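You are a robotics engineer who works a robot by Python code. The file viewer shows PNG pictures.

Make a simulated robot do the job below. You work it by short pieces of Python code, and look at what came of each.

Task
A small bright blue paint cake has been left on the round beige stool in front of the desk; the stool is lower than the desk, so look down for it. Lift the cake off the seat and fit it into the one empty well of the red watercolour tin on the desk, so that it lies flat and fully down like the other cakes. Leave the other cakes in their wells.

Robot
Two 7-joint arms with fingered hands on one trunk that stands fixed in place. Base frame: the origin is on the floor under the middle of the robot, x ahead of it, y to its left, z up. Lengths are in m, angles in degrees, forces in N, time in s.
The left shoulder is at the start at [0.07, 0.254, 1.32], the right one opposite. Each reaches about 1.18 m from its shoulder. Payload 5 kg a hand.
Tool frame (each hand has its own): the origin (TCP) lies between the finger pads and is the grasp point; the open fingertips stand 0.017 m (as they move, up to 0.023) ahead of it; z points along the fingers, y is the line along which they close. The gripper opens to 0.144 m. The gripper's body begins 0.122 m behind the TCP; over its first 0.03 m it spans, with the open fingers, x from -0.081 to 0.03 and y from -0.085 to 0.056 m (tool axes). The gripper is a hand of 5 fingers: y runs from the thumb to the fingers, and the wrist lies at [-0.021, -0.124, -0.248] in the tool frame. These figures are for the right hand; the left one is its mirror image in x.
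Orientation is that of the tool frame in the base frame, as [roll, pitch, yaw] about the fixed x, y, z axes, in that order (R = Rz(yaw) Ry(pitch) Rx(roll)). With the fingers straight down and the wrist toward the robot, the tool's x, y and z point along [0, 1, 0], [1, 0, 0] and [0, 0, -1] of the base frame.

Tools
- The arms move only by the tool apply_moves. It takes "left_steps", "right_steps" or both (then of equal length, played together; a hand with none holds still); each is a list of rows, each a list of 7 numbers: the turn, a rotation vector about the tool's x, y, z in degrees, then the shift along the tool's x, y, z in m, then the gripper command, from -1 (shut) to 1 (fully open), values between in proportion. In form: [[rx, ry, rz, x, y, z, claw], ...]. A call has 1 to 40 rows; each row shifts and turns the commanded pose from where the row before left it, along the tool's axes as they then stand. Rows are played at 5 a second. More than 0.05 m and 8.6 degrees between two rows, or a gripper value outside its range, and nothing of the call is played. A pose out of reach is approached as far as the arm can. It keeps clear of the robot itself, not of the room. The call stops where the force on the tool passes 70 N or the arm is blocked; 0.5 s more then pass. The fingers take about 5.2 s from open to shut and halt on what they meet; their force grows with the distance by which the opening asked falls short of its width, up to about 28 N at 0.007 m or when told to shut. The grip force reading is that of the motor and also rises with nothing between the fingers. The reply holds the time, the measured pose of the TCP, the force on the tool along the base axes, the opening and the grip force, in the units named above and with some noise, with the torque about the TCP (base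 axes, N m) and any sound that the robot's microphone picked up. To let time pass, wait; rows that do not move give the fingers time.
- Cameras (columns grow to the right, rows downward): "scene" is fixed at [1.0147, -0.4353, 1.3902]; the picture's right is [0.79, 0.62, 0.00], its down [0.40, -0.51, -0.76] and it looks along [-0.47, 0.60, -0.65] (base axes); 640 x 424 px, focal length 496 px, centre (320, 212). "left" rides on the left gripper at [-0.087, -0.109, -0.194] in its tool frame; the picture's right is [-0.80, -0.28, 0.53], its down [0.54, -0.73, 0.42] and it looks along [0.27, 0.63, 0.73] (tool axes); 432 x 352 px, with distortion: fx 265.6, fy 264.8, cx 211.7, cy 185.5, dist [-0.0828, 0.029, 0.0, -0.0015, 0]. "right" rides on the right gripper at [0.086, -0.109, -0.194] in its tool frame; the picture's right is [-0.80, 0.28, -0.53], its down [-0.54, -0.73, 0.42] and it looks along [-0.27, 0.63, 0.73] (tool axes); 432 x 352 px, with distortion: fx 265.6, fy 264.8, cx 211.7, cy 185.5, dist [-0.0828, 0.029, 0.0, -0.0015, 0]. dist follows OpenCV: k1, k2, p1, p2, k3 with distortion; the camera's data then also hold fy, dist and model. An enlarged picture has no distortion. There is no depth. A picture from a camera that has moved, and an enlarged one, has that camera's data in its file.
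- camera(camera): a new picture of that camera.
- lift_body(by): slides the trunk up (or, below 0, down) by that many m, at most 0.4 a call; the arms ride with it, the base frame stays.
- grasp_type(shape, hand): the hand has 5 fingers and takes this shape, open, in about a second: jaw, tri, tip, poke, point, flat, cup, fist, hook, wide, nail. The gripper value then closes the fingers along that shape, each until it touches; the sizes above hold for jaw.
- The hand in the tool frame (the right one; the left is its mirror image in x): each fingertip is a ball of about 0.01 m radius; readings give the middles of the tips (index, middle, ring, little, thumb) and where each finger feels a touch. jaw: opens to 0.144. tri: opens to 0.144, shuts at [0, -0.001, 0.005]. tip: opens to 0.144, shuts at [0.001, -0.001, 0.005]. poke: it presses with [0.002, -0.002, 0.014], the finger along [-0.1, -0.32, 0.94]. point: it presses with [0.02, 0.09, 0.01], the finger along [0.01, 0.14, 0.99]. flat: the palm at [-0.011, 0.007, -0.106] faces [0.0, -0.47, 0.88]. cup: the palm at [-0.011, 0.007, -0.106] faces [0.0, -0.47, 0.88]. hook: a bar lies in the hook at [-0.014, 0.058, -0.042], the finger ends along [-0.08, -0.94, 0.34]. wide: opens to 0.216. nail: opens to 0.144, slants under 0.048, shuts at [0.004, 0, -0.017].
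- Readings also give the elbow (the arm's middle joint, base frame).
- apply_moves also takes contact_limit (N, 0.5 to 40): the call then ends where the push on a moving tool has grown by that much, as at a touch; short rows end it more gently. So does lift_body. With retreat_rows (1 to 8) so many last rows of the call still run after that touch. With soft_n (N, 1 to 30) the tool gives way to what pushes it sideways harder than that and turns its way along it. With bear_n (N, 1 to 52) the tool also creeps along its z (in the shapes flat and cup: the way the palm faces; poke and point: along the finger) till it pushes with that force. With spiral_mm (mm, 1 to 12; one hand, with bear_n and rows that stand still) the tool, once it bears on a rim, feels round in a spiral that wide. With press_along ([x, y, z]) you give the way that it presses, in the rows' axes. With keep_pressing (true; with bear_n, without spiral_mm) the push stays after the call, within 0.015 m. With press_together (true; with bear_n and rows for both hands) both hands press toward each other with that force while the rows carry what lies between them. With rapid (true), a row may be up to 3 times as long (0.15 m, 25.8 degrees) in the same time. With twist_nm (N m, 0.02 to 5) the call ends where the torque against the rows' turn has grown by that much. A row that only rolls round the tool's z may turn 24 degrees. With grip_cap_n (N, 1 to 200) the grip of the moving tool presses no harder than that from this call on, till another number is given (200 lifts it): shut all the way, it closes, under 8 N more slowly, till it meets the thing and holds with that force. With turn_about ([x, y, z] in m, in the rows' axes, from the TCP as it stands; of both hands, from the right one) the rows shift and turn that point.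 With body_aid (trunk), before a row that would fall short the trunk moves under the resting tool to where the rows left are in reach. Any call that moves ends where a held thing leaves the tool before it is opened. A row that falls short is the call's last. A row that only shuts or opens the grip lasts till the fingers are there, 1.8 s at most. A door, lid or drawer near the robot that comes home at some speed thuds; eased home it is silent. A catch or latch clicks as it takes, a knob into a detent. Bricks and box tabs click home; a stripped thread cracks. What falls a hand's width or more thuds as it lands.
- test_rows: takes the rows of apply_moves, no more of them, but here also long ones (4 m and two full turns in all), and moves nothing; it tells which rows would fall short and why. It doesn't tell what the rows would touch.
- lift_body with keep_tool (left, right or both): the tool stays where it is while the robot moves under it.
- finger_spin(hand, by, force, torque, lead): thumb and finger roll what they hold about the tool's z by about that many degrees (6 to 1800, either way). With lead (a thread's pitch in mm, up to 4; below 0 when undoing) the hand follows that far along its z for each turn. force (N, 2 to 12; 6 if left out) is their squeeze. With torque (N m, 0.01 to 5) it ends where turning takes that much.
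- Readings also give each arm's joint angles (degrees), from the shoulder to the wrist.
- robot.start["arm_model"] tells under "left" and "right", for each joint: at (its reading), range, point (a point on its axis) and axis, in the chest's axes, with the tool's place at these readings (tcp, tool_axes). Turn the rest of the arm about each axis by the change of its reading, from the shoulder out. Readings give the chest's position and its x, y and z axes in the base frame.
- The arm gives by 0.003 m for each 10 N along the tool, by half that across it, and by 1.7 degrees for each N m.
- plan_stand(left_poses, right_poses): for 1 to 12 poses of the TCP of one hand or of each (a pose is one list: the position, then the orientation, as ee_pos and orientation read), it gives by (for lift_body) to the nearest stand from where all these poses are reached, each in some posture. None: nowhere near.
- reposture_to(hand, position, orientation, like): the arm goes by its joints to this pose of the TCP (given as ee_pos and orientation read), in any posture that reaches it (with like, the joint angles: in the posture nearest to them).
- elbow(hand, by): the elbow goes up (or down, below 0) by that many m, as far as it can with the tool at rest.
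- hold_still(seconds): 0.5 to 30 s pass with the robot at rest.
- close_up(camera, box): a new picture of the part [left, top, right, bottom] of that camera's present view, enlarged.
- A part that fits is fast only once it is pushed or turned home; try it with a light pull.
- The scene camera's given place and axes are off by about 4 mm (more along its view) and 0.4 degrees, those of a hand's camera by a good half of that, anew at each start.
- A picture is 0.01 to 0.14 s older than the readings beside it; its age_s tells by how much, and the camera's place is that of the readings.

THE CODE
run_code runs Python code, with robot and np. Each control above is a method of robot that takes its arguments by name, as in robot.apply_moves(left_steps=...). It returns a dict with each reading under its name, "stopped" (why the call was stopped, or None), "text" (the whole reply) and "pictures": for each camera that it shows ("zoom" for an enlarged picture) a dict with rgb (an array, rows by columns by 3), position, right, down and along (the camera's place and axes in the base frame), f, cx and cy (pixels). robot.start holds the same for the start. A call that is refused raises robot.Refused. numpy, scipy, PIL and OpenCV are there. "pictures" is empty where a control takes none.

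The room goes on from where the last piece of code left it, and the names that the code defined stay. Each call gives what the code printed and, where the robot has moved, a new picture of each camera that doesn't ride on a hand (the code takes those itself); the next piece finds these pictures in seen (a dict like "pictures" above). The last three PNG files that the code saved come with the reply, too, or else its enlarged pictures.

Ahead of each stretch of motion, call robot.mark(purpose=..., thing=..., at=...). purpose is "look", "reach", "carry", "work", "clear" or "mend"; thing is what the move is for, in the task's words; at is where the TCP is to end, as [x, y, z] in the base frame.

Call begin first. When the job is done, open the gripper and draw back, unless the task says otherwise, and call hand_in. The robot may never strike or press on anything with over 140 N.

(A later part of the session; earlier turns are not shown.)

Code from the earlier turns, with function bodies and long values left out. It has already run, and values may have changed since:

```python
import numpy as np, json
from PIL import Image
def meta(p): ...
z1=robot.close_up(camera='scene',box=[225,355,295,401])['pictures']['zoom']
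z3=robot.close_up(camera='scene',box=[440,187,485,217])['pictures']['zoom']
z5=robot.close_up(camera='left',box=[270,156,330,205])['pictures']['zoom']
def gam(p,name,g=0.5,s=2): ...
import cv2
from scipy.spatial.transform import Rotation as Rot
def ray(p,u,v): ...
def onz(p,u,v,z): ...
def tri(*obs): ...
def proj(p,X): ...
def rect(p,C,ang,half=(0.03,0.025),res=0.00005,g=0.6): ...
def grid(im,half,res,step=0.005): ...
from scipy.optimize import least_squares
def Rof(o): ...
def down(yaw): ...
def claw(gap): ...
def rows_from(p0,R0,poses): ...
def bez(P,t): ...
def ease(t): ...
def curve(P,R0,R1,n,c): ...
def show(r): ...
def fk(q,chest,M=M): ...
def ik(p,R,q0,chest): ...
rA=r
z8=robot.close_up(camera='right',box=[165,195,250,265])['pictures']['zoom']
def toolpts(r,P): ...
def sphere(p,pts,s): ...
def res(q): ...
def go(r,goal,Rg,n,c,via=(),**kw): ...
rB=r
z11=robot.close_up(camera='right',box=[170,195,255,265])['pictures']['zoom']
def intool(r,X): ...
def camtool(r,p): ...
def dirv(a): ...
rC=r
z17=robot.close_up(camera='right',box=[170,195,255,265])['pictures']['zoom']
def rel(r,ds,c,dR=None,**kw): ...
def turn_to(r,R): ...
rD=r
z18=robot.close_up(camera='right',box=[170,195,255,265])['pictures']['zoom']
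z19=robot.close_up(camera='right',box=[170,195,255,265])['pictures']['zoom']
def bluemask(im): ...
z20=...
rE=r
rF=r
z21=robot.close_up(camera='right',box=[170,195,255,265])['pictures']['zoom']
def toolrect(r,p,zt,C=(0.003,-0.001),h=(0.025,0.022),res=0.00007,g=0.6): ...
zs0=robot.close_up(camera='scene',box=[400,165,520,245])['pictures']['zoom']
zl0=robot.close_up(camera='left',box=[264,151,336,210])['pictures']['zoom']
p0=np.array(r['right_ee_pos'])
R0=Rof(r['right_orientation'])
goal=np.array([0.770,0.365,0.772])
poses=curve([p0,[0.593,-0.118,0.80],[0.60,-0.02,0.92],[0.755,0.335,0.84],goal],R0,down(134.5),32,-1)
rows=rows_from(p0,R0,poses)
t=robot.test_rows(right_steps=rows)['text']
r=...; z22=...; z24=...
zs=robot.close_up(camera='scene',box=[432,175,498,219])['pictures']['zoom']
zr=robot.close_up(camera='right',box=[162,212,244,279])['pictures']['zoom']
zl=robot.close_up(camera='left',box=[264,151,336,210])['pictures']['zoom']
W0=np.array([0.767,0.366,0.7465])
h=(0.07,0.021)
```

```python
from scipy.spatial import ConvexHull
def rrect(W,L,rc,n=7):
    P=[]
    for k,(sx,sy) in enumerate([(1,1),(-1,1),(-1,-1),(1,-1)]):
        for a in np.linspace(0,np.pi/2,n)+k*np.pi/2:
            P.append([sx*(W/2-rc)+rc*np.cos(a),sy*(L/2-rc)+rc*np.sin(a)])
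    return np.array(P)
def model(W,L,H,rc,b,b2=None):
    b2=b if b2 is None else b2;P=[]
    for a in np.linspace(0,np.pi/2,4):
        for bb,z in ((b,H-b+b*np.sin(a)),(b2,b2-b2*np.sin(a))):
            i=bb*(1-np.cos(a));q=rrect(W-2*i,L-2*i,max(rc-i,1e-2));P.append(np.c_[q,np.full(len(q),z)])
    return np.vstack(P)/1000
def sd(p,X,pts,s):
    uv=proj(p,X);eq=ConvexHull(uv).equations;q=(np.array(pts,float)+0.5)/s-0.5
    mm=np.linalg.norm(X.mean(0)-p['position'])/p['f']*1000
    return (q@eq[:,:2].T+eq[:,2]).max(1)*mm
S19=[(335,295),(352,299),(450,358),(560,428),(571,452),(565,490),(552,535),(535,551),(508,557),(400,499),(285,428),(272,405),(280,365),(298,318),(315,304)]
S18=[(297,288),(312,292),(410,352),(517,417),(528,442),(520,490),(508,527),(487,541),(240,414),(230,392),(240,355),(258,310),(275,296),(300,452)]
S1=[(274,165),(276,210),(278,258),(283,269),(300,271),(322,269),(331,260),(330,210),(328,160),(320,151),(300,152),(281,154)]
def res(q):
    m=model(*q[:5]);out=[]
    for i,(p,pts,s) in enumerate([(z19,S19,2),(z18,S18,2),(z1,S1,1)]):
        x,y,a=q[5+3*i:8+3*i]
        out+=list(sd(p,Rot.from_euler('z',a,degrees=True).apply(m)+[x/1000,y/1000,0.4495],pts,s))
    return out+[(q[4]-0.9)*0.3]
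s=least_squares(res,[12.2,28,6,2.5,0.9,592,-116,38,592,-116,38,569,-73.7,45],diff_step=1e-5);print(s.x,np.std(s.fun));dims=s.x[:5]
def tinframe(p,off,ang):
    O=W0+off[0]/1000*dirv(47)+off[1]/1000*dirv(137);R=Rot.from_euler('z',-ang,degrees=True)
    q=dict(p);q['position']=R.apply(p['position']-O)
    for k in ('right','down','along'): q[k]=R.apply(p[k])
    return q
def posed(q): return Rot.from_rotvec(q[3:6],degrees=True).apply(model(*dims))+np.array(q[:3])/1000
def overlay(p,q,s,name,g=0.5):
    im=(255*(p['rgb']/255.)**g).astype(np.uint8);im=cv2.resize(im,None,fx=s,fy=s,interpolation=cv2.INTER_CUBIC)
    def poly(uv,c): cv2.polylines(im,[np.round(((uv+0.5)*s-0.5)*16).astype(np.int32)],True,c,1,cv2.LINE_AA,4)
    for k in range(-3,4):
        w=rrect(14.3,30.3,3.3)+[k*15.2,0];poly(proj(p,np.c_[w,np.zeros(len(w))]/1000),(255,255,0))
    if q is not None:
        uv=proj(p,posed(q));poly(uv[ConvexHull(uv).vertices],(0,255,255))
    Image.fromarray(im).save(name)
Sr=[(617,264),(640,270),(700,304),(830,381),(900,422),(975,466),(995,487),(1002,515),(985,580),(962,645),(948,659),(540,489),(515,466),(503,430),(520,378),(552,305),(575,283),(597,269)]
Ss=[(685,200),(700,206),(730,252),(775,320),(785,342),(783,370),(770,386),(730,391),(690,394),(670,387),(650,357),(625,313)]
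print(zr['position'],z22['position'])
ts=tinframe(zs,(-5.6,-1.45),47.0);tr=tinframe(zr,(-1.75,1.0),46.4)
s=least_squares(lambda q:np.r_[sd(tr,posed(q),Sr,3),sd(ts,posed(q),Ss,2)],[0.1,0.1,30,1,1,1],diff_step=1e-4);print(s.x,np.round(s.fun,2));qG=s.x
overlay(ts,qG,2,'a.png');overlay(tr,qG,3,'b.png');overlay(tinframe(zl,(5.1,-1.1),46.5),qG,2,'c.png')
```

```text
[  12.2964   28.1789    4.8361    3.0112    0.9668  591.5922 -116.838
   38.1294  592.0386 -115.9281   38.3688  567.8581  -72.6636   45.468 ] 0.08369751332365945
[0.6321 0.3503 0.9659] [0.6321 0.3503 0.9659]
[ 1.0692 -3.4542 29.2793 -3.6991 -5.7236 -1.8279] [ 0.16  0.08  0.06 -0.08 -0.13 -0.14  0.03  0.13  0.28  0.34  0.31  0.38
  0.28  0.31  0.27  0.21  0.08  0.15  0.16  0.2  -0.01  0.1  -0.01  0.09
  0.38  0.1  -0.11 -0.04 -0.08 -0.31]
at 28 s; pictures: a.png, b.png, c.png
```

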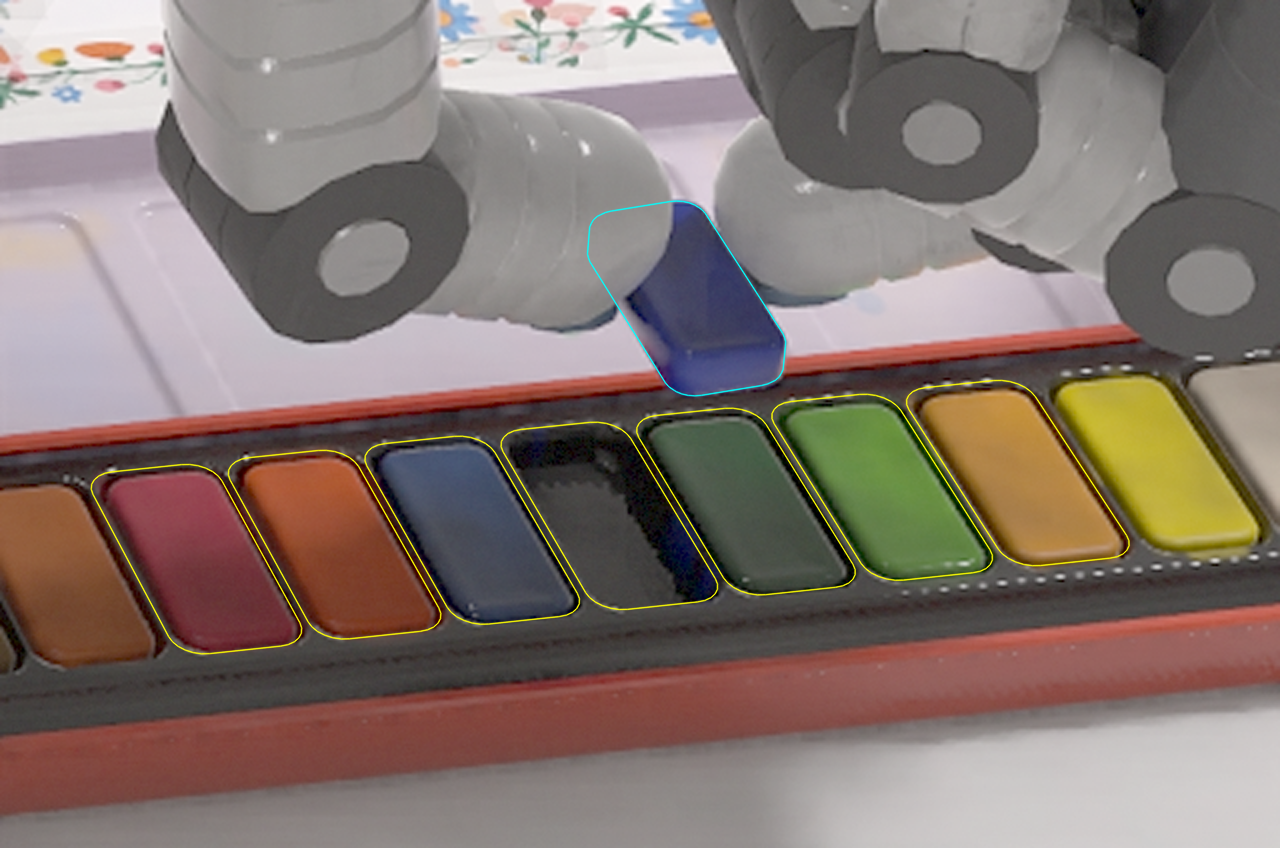

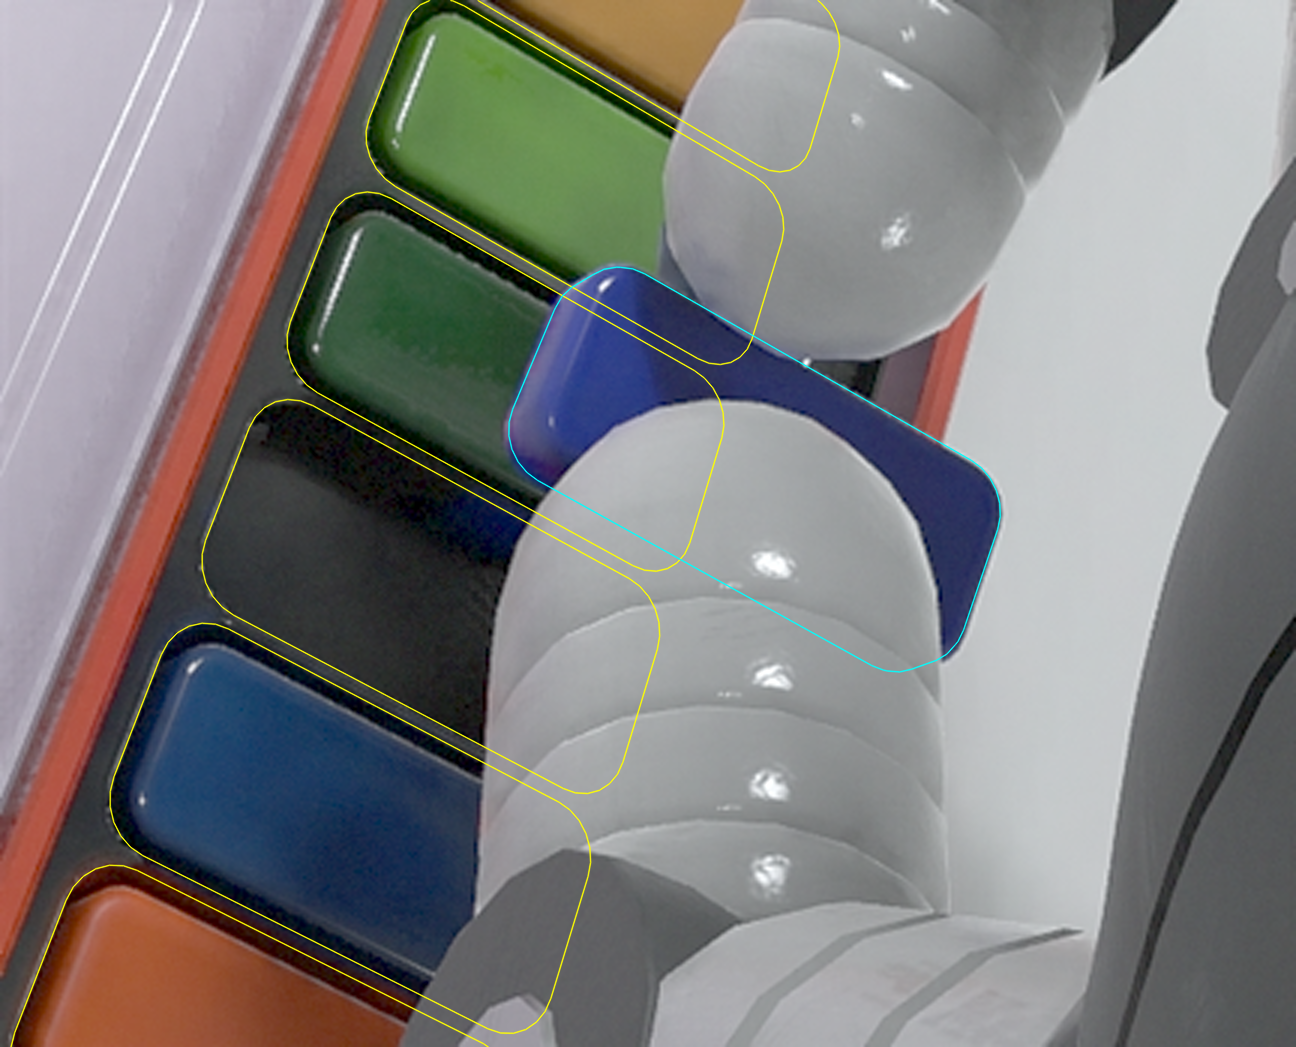

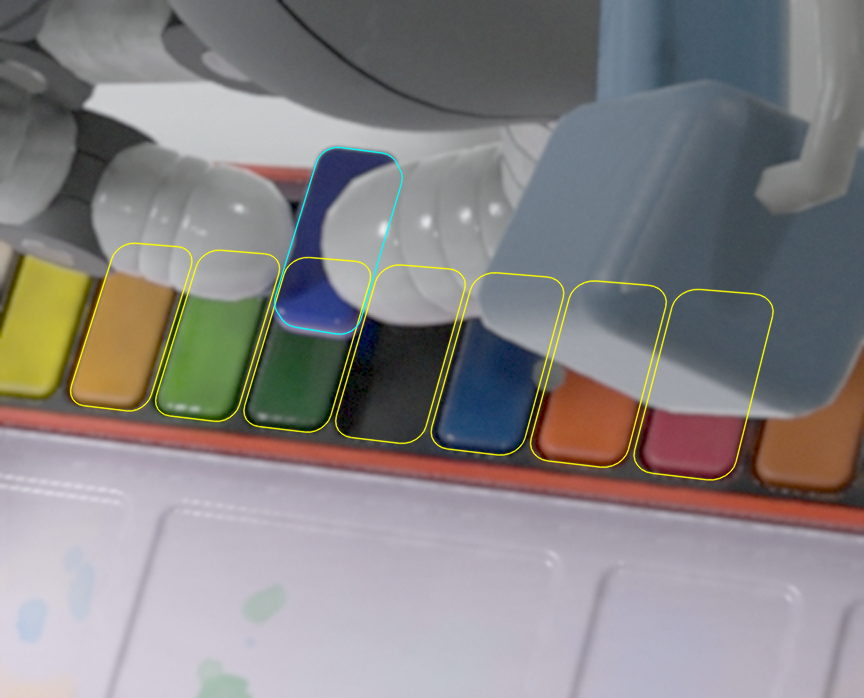

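```python
def res2(q):
    global dims
    dims=np.r_[q[6:9],3.0,0.95]
    return np.r_[sd(tr,posed(q),Sr,3),sd(ts,posed(q),Ss,2),(q[6]-12.3)*1,(q[7]-28.2)*1]
s=least_squares(res2,[*qG,12.3,28.2,5.2],diff_step=1e-4);print(s.x,np.std(s.fun));res2(s.x);qG=s.x[:6]
RT=Rot.from_euler('z',46.5,degrees=True)
cake_tool=np.array([0.003,-0.002,-0.005])
def tinmove(r,dmm,rot,fr,c,lat=None,**kw):
    R0=Rof(r['right_orientation']);poses=[];lat=fr if lat is None else lat
    for t,tl in zip(fr,lat):
        R=Rot.from_rotvec(RT.apply(rot)*tl,degrees=True)*R0
        d=RT.apply(np.array([dmm[0]*tl,dmm[1]*tl,dmm[2]*t])/1000)
        poses.append((d+R0.apply(cake_tool)-R.apply(cake_tool),R,c))
    return robot.apply_moves(right_steps=rows_from(np.zeros(3),R0,poses),**kw)
robot.mark(purpose='carry',thing='blue paint cake',at=[0.7655,0.3675,0.743])
r=tinmove(r,[-qG[0],-qG[1],7-qG[2]],[3.3,0.5,1.7],[0.15,0.38,0.6,0.8,0.93,1],-1,lat=[0.3,0.65,0.9,1,1,1]);show(r);rH=r
def snap():
    return (robot.close_up(camera='scene',box=[432,180,498,224])['pictures']['zoom'],robot.close_up(camera='right',box=[168,202,250,269])['pictures']['zoom'],robot.close_up(camera='left',box=[264,151,336,210])['pictures']['zoom'])
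zs2,zr2,zl2=snap()
h=(0.04,0.021)
Image.fromarray(np.vstack([grid(rect(p,W0,47,h,0.00007,0.5),h,0.00007) for p in (zr2,)])).save('c.png')
overlay(tinframe(zs2,(-5.6,-1.45),47.0),None,2,'a.png');overlay(tinframe(zr2,(-1.75,1.0),46.4),None,3,'b.png')
```

```text
[ 0.7015 -3.379  29.235  -3.354  -0.6113 -1.74   12.3591 28.4754  5.2684] 0.12328683808600475
stopped None
time_s 30.2
right_ee_pos [0.7675, 0.3675, 0.7501]
right_orientation [-179.4, -3.2, 136.1]
right_contact_force [0.2, -0.2, -0.4]
right_wrist_torque [0.01, 0.0, 0.0]
right_finger_gap 0.0049
right_grip_force 5.4
right_fingertips [[0.0049, 0.0104, -0.0161], [-0.0121, -0.0042, -0.0811], [-0.035, -0.0076, -0.0914], [-0.0522, -0.0086, -0.0978], [0.004, -0.016, -0.0168]]
right_joint angles [70.8, -11.3, -86.7, 54.3, 58.3, -49.4, 26.0]
chest position [0.0065, 0.0036, 1.2001]
* right_touch [[-0.0013, 0.004, -0.0063], None, None, None, [-0.0017, -0.0077, -0.0073]]
* right joints allow a turn about the tool's z of [50.0, -40.0]
at 30 s; pictures: scene, c.png, a.png, b.png
```

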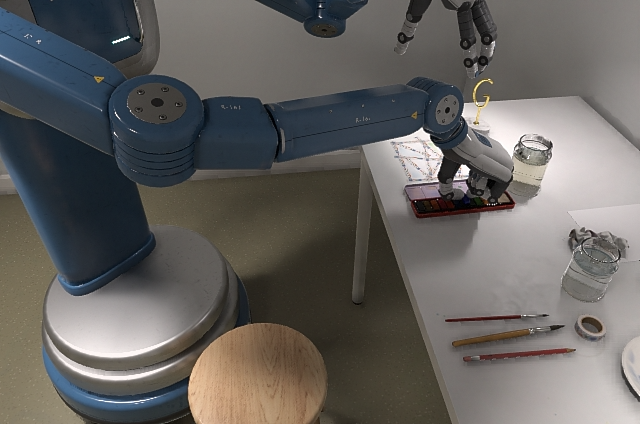

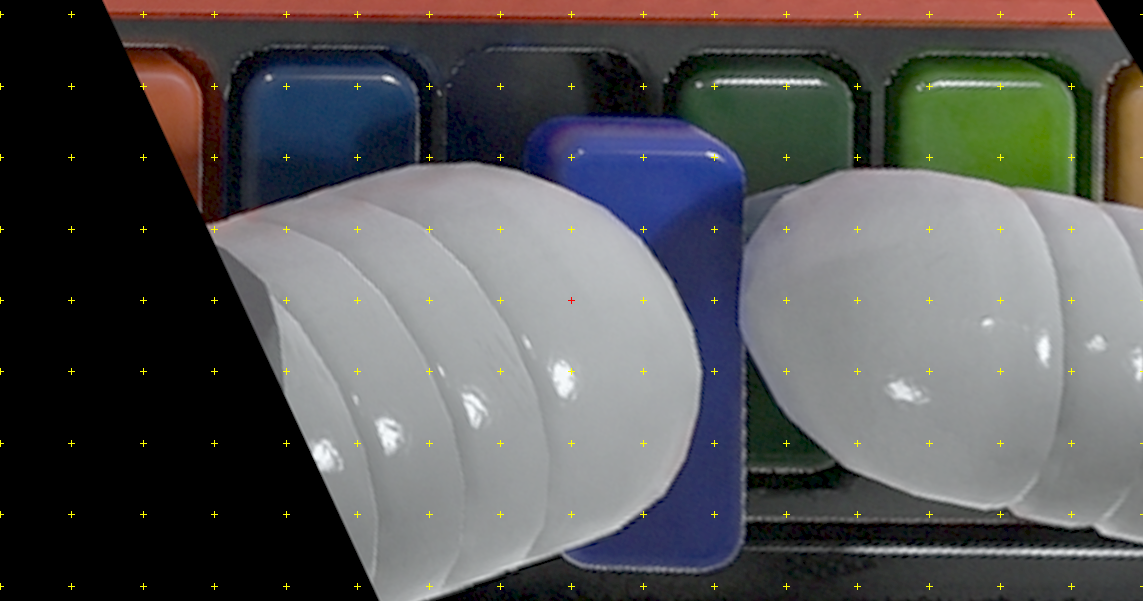

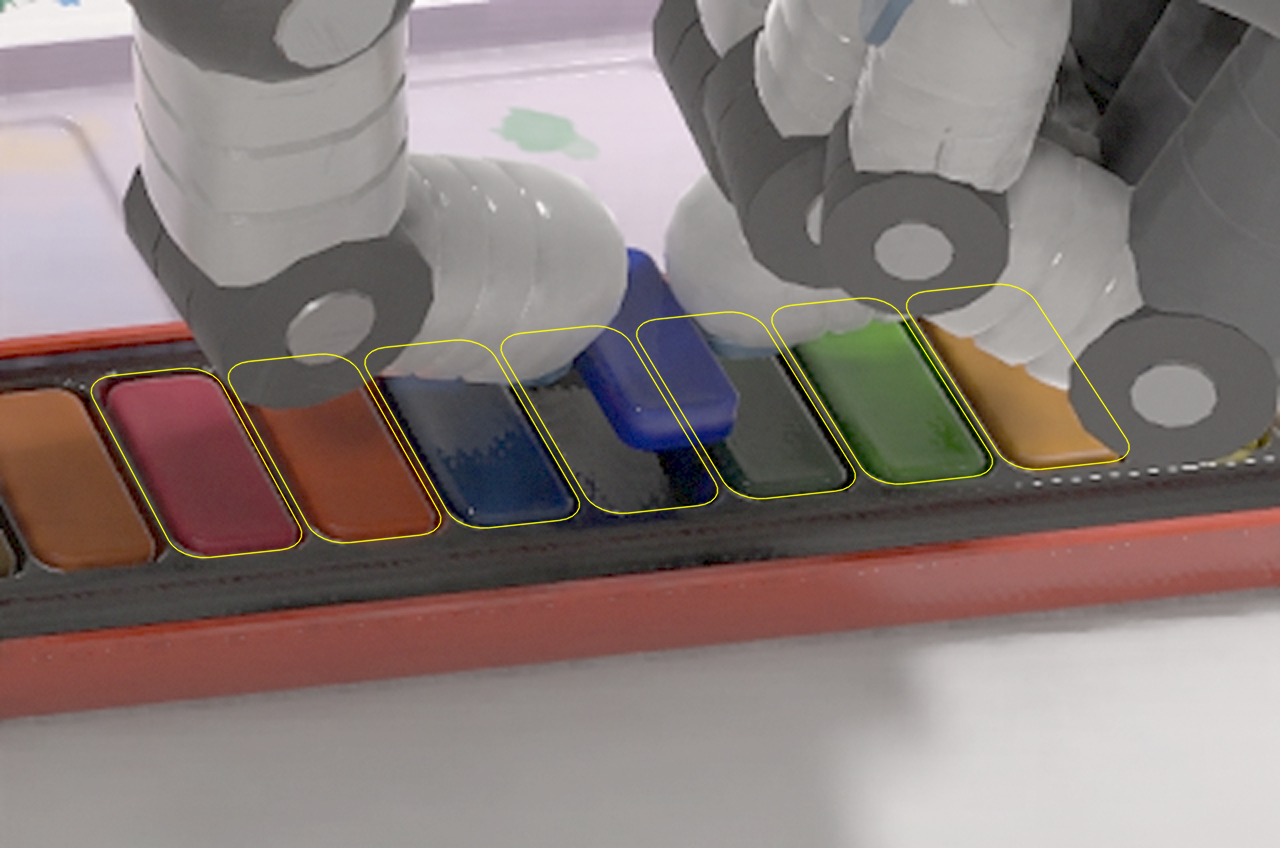

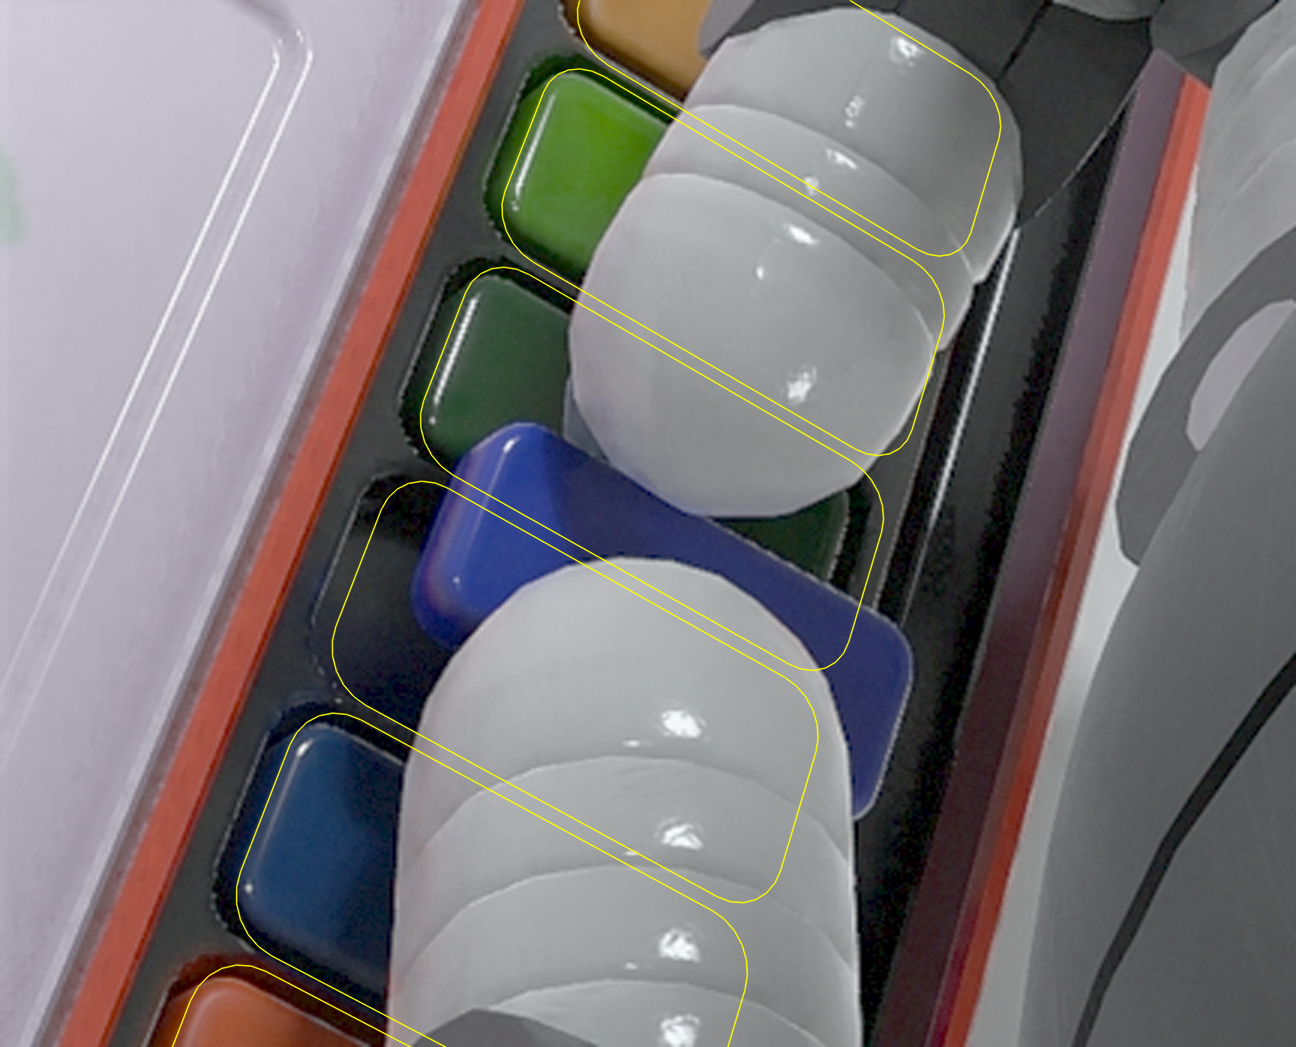

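```python
Sr2=[(530,422),(552,428),(610,462),(740,538),(820,584),(885,619),(906,642),(913,670),(896,738),(872,806),(858,819),(450,650),(425,627),(412,592),(428,540),(460,465),(484,443),(508,427)]
Ss2=[(632,248),(646,254),(676,302),(726,376),(737,400),(734,425),(722,441),(685,447),(648,450),(626,442),(605,412),(578,366)]
ts2=tinframe(zs2,(-5.6,-1.45),47.0);tr2=tinframe(zr2,(-1.66,2.35),46.4)
def fit(tr,Sr,ts,Ss,q0):
    s=least_squares(lambda q:np.r_[sd(tr,posed(q),Sr,3),sd(ts,posed(q),Ss,2)],q0,diff_step=1e-4);print(s.x,np.std(s.fun));return s.x
qH=fit(tr2,Sr2,ts2,Ss2,[0.2,0.2,7,1,1,1])
overlay(ts2,qH,2,'a.png');overlay(tr2,qH,3,'b.png');overlay(tinframe(zl2,(5.1,-1.1),46.5),qH,3,'c.png')
```

```text
[ 0.426  -1.1586  7.8293 -0.8925  0.9675  0.2675] 0.1426415123608182
at 30 s; pictures: a.png, b.png, c.png
```

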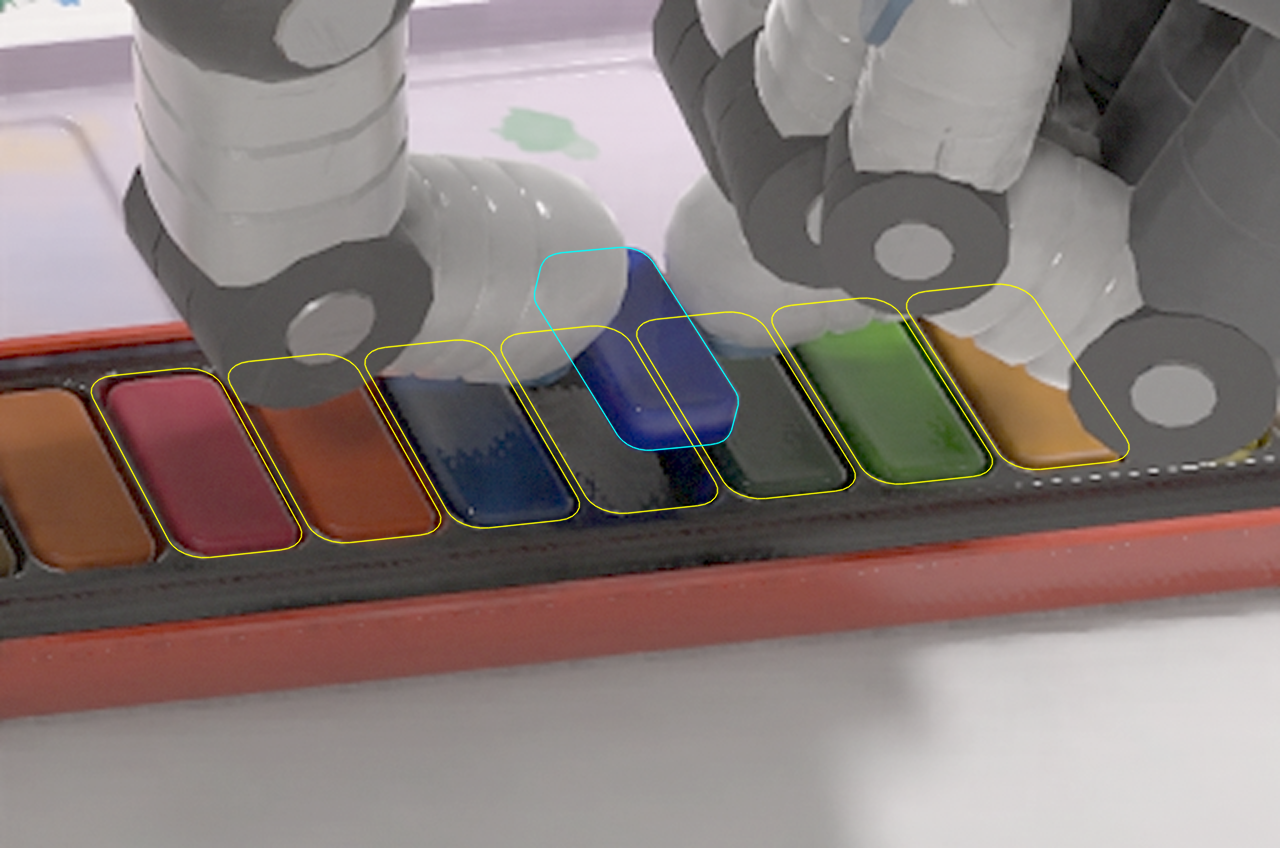

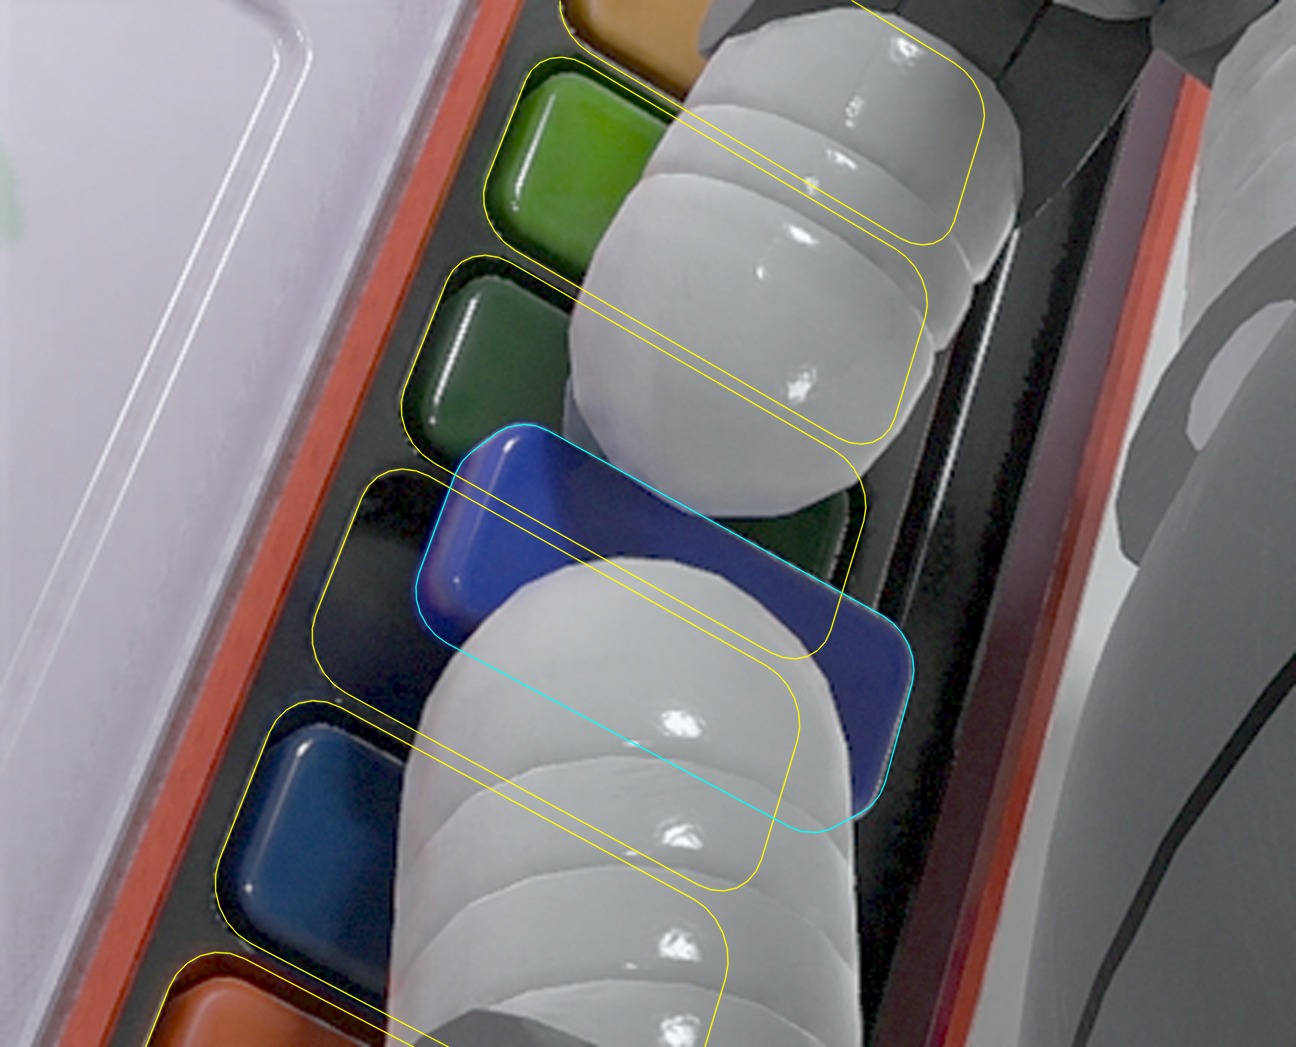

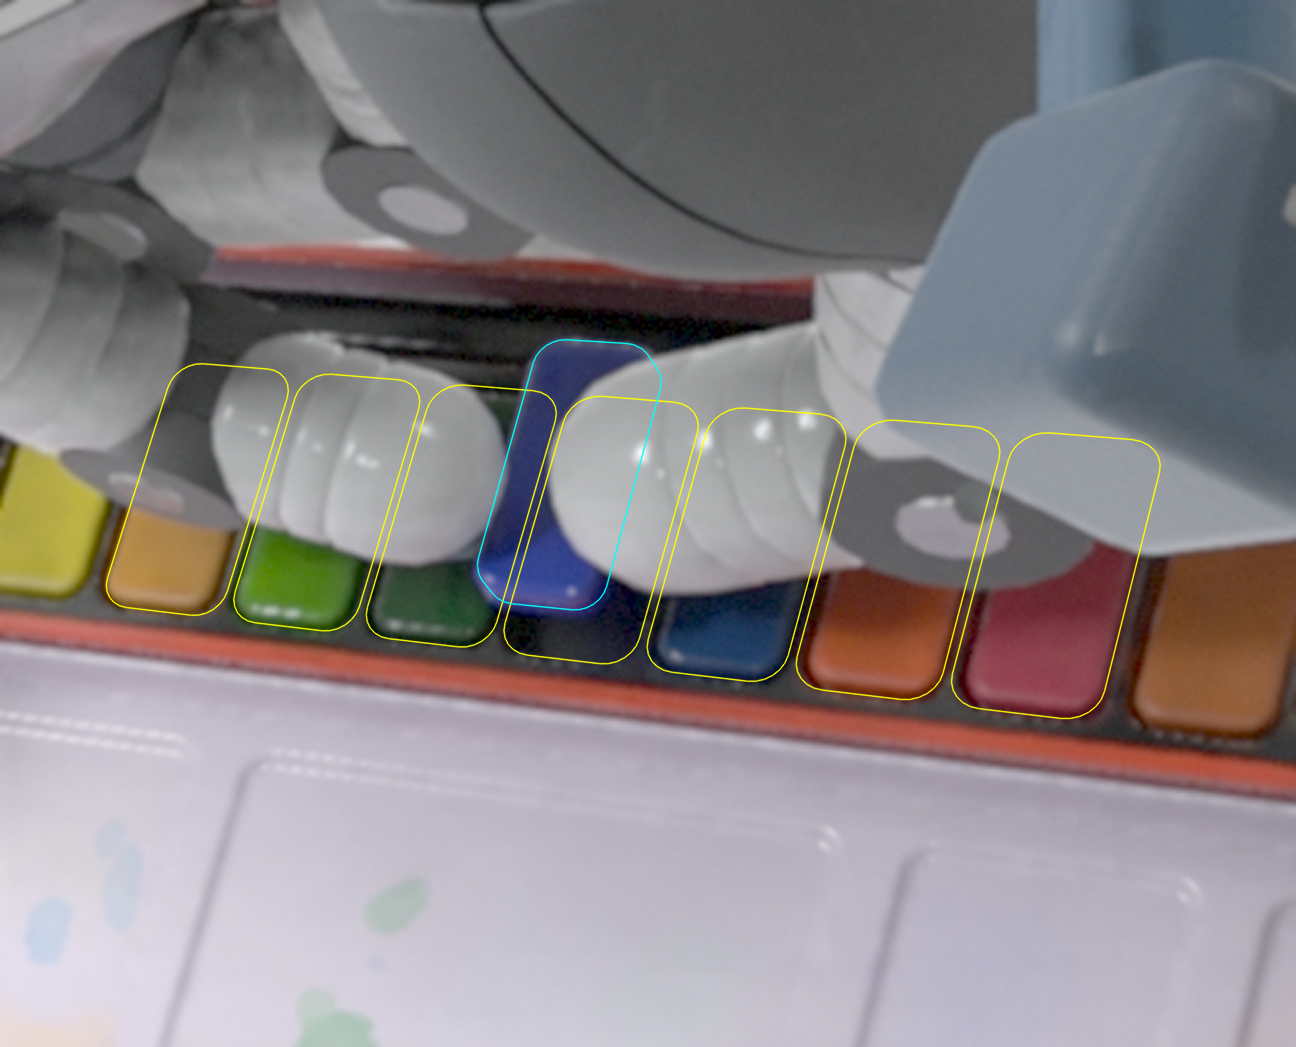

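```python
r=tinmove(r,[-0.4,1.15,-6.3],[0,0,0],[0.3,0.6,0.85,1],-1,lat=[0.5,1,1,1],contact_limit=3);show(r);rI=r
zs3,zr3,zl3=snap()
h=(0.04,0.021)
Image.fromarray(grid(rect(zr3,W0,47,h,0.00007,0.5),h,0.00007)).save('c.png')
overlay(tinframe(zs3,(-5.6,-1.45),47.0),None,2,'a.png');overlay(tinframe(zr3,(-1.66,2.35),46.4),None,3,'b.png')
```

```text
stopped None
time_s 31.2
right_ee_pos [0.7656, 0.3668, 0.7432]
right_orientation [-179.4, -3.2, 136.1]
right_contact_force [0.9, -1.1, 0.3]
right_wrist_torque [-0.02, 0.01, 0.0]
right_finger_gap 0.0049
right_grip_force 4.9
right_fingertips [[0.0049, 0.0104, -0.0161], [-0.0121, -0.0042, -0.0811], [-0.035, -0.0076, -0.0914], [-0.0522, -0.0086, -0.0978], [0.004, -0.016, -0.0168]]
right_joint angles [70.4, -11.4, -86.9, 54.1, 57.9, -49.1, 26.1]
chest position [0.0065, 0.0035, 1.2001]
* right_touch [[-0.0007, 0.004, -0.0076], None, None, None, [-0.001, -0.0069, -0.0076]]
* right joints allow a turn about the tool's z of [50.0, -40.0]
at 31 s; pictures: scene, c.png, a.png, b.png
```

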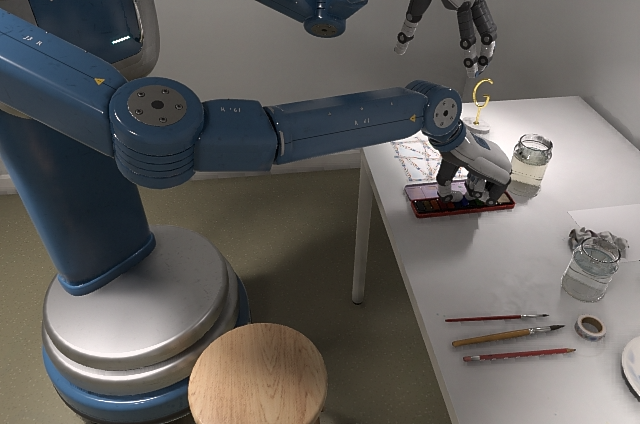

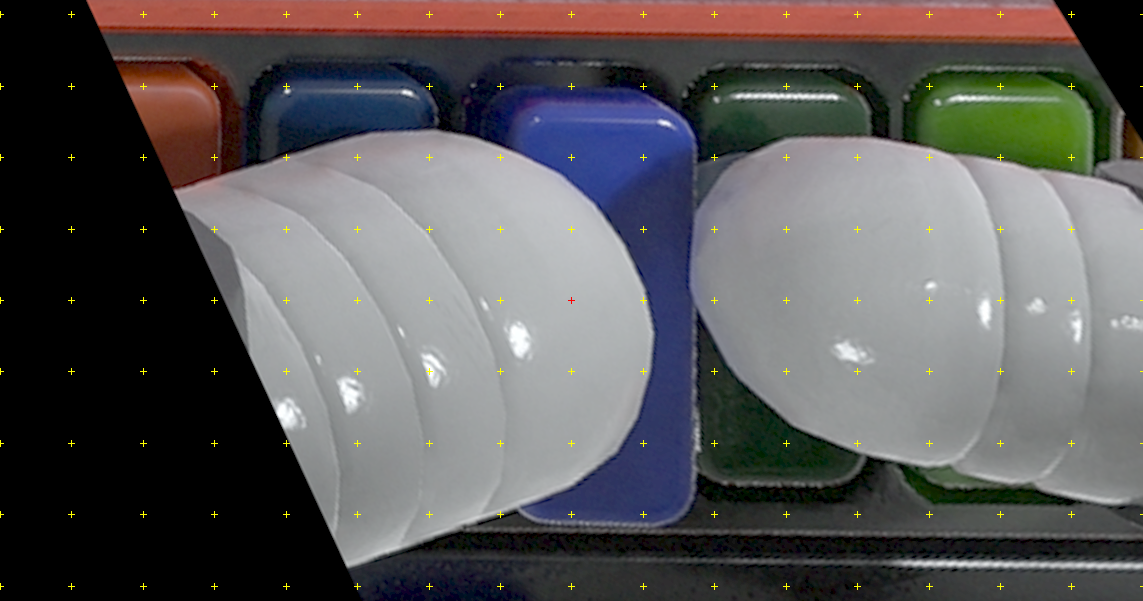

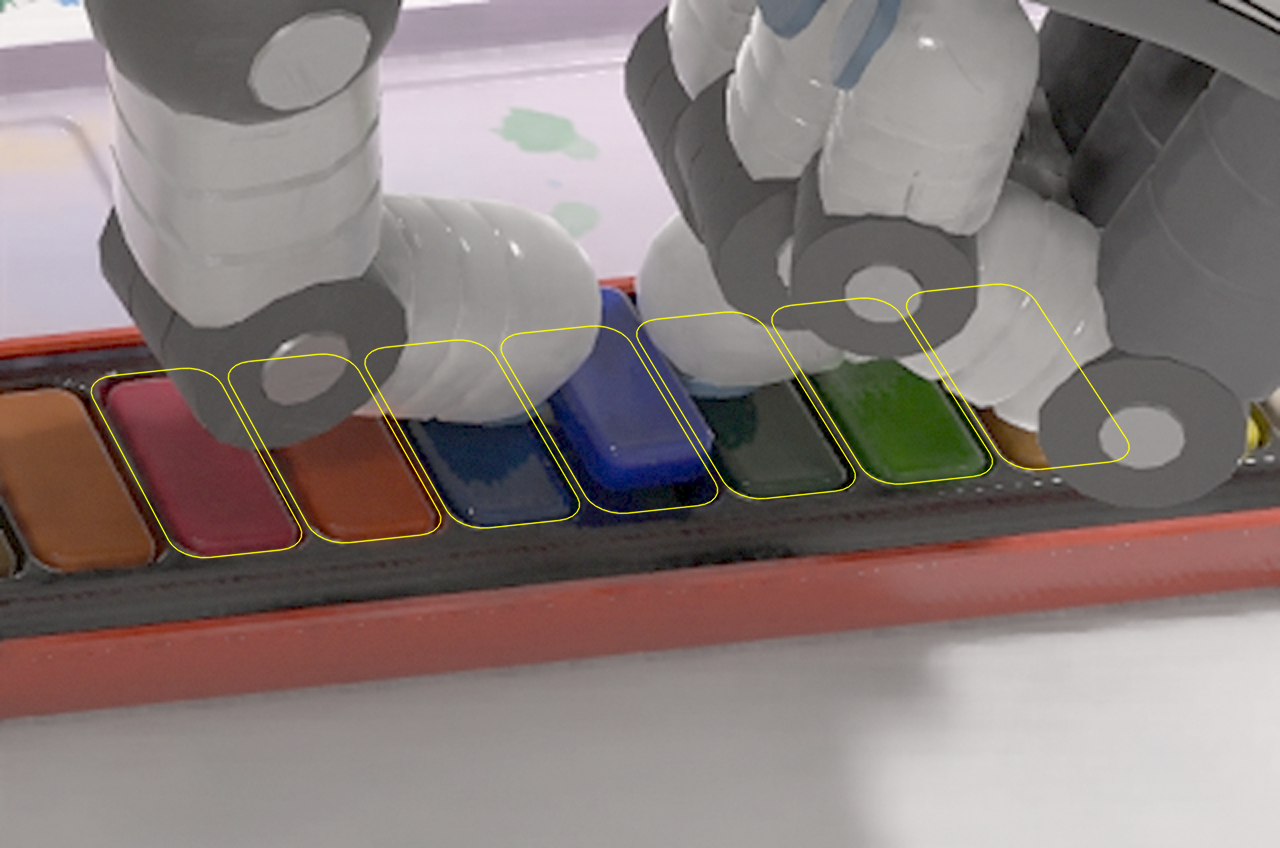

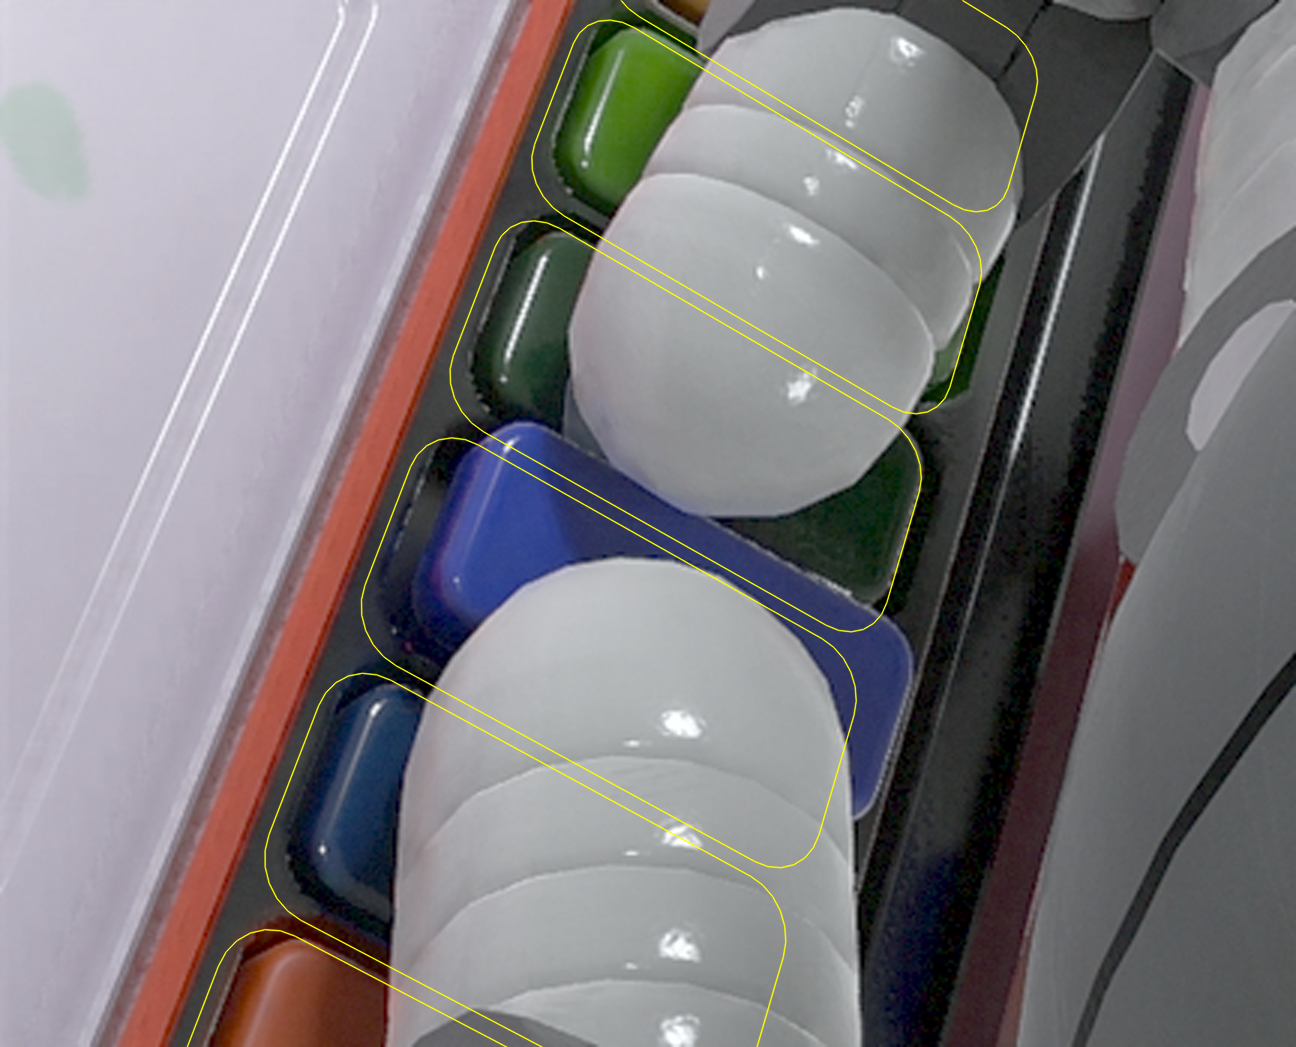

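```python
ts3=tinframe(zs3,(-5.6,-1.45),47.0);tr3=tinframe(zr3,(-0.33,1.3),46.4)
Ss3=[(u-27.5,v+40) for u,v in Ss2]
qI=fit(tr3,Sr2,ts3,Ss3,[0.2,0.2,2,1,1,1])
overlay(ts3,qI,2,'a.png');overlay(tr3,qI,3,'b.png');overlay(tinframe(zl3,(5.1,-1.1),46.5),qI,3,'c.png')
```

```text
[-0.7768  0.0169  1.5461 -1.0442  0.5393  0.0315] 0.13018973690578922
at 31 s; pictures: a.png, b.png, c.png
```

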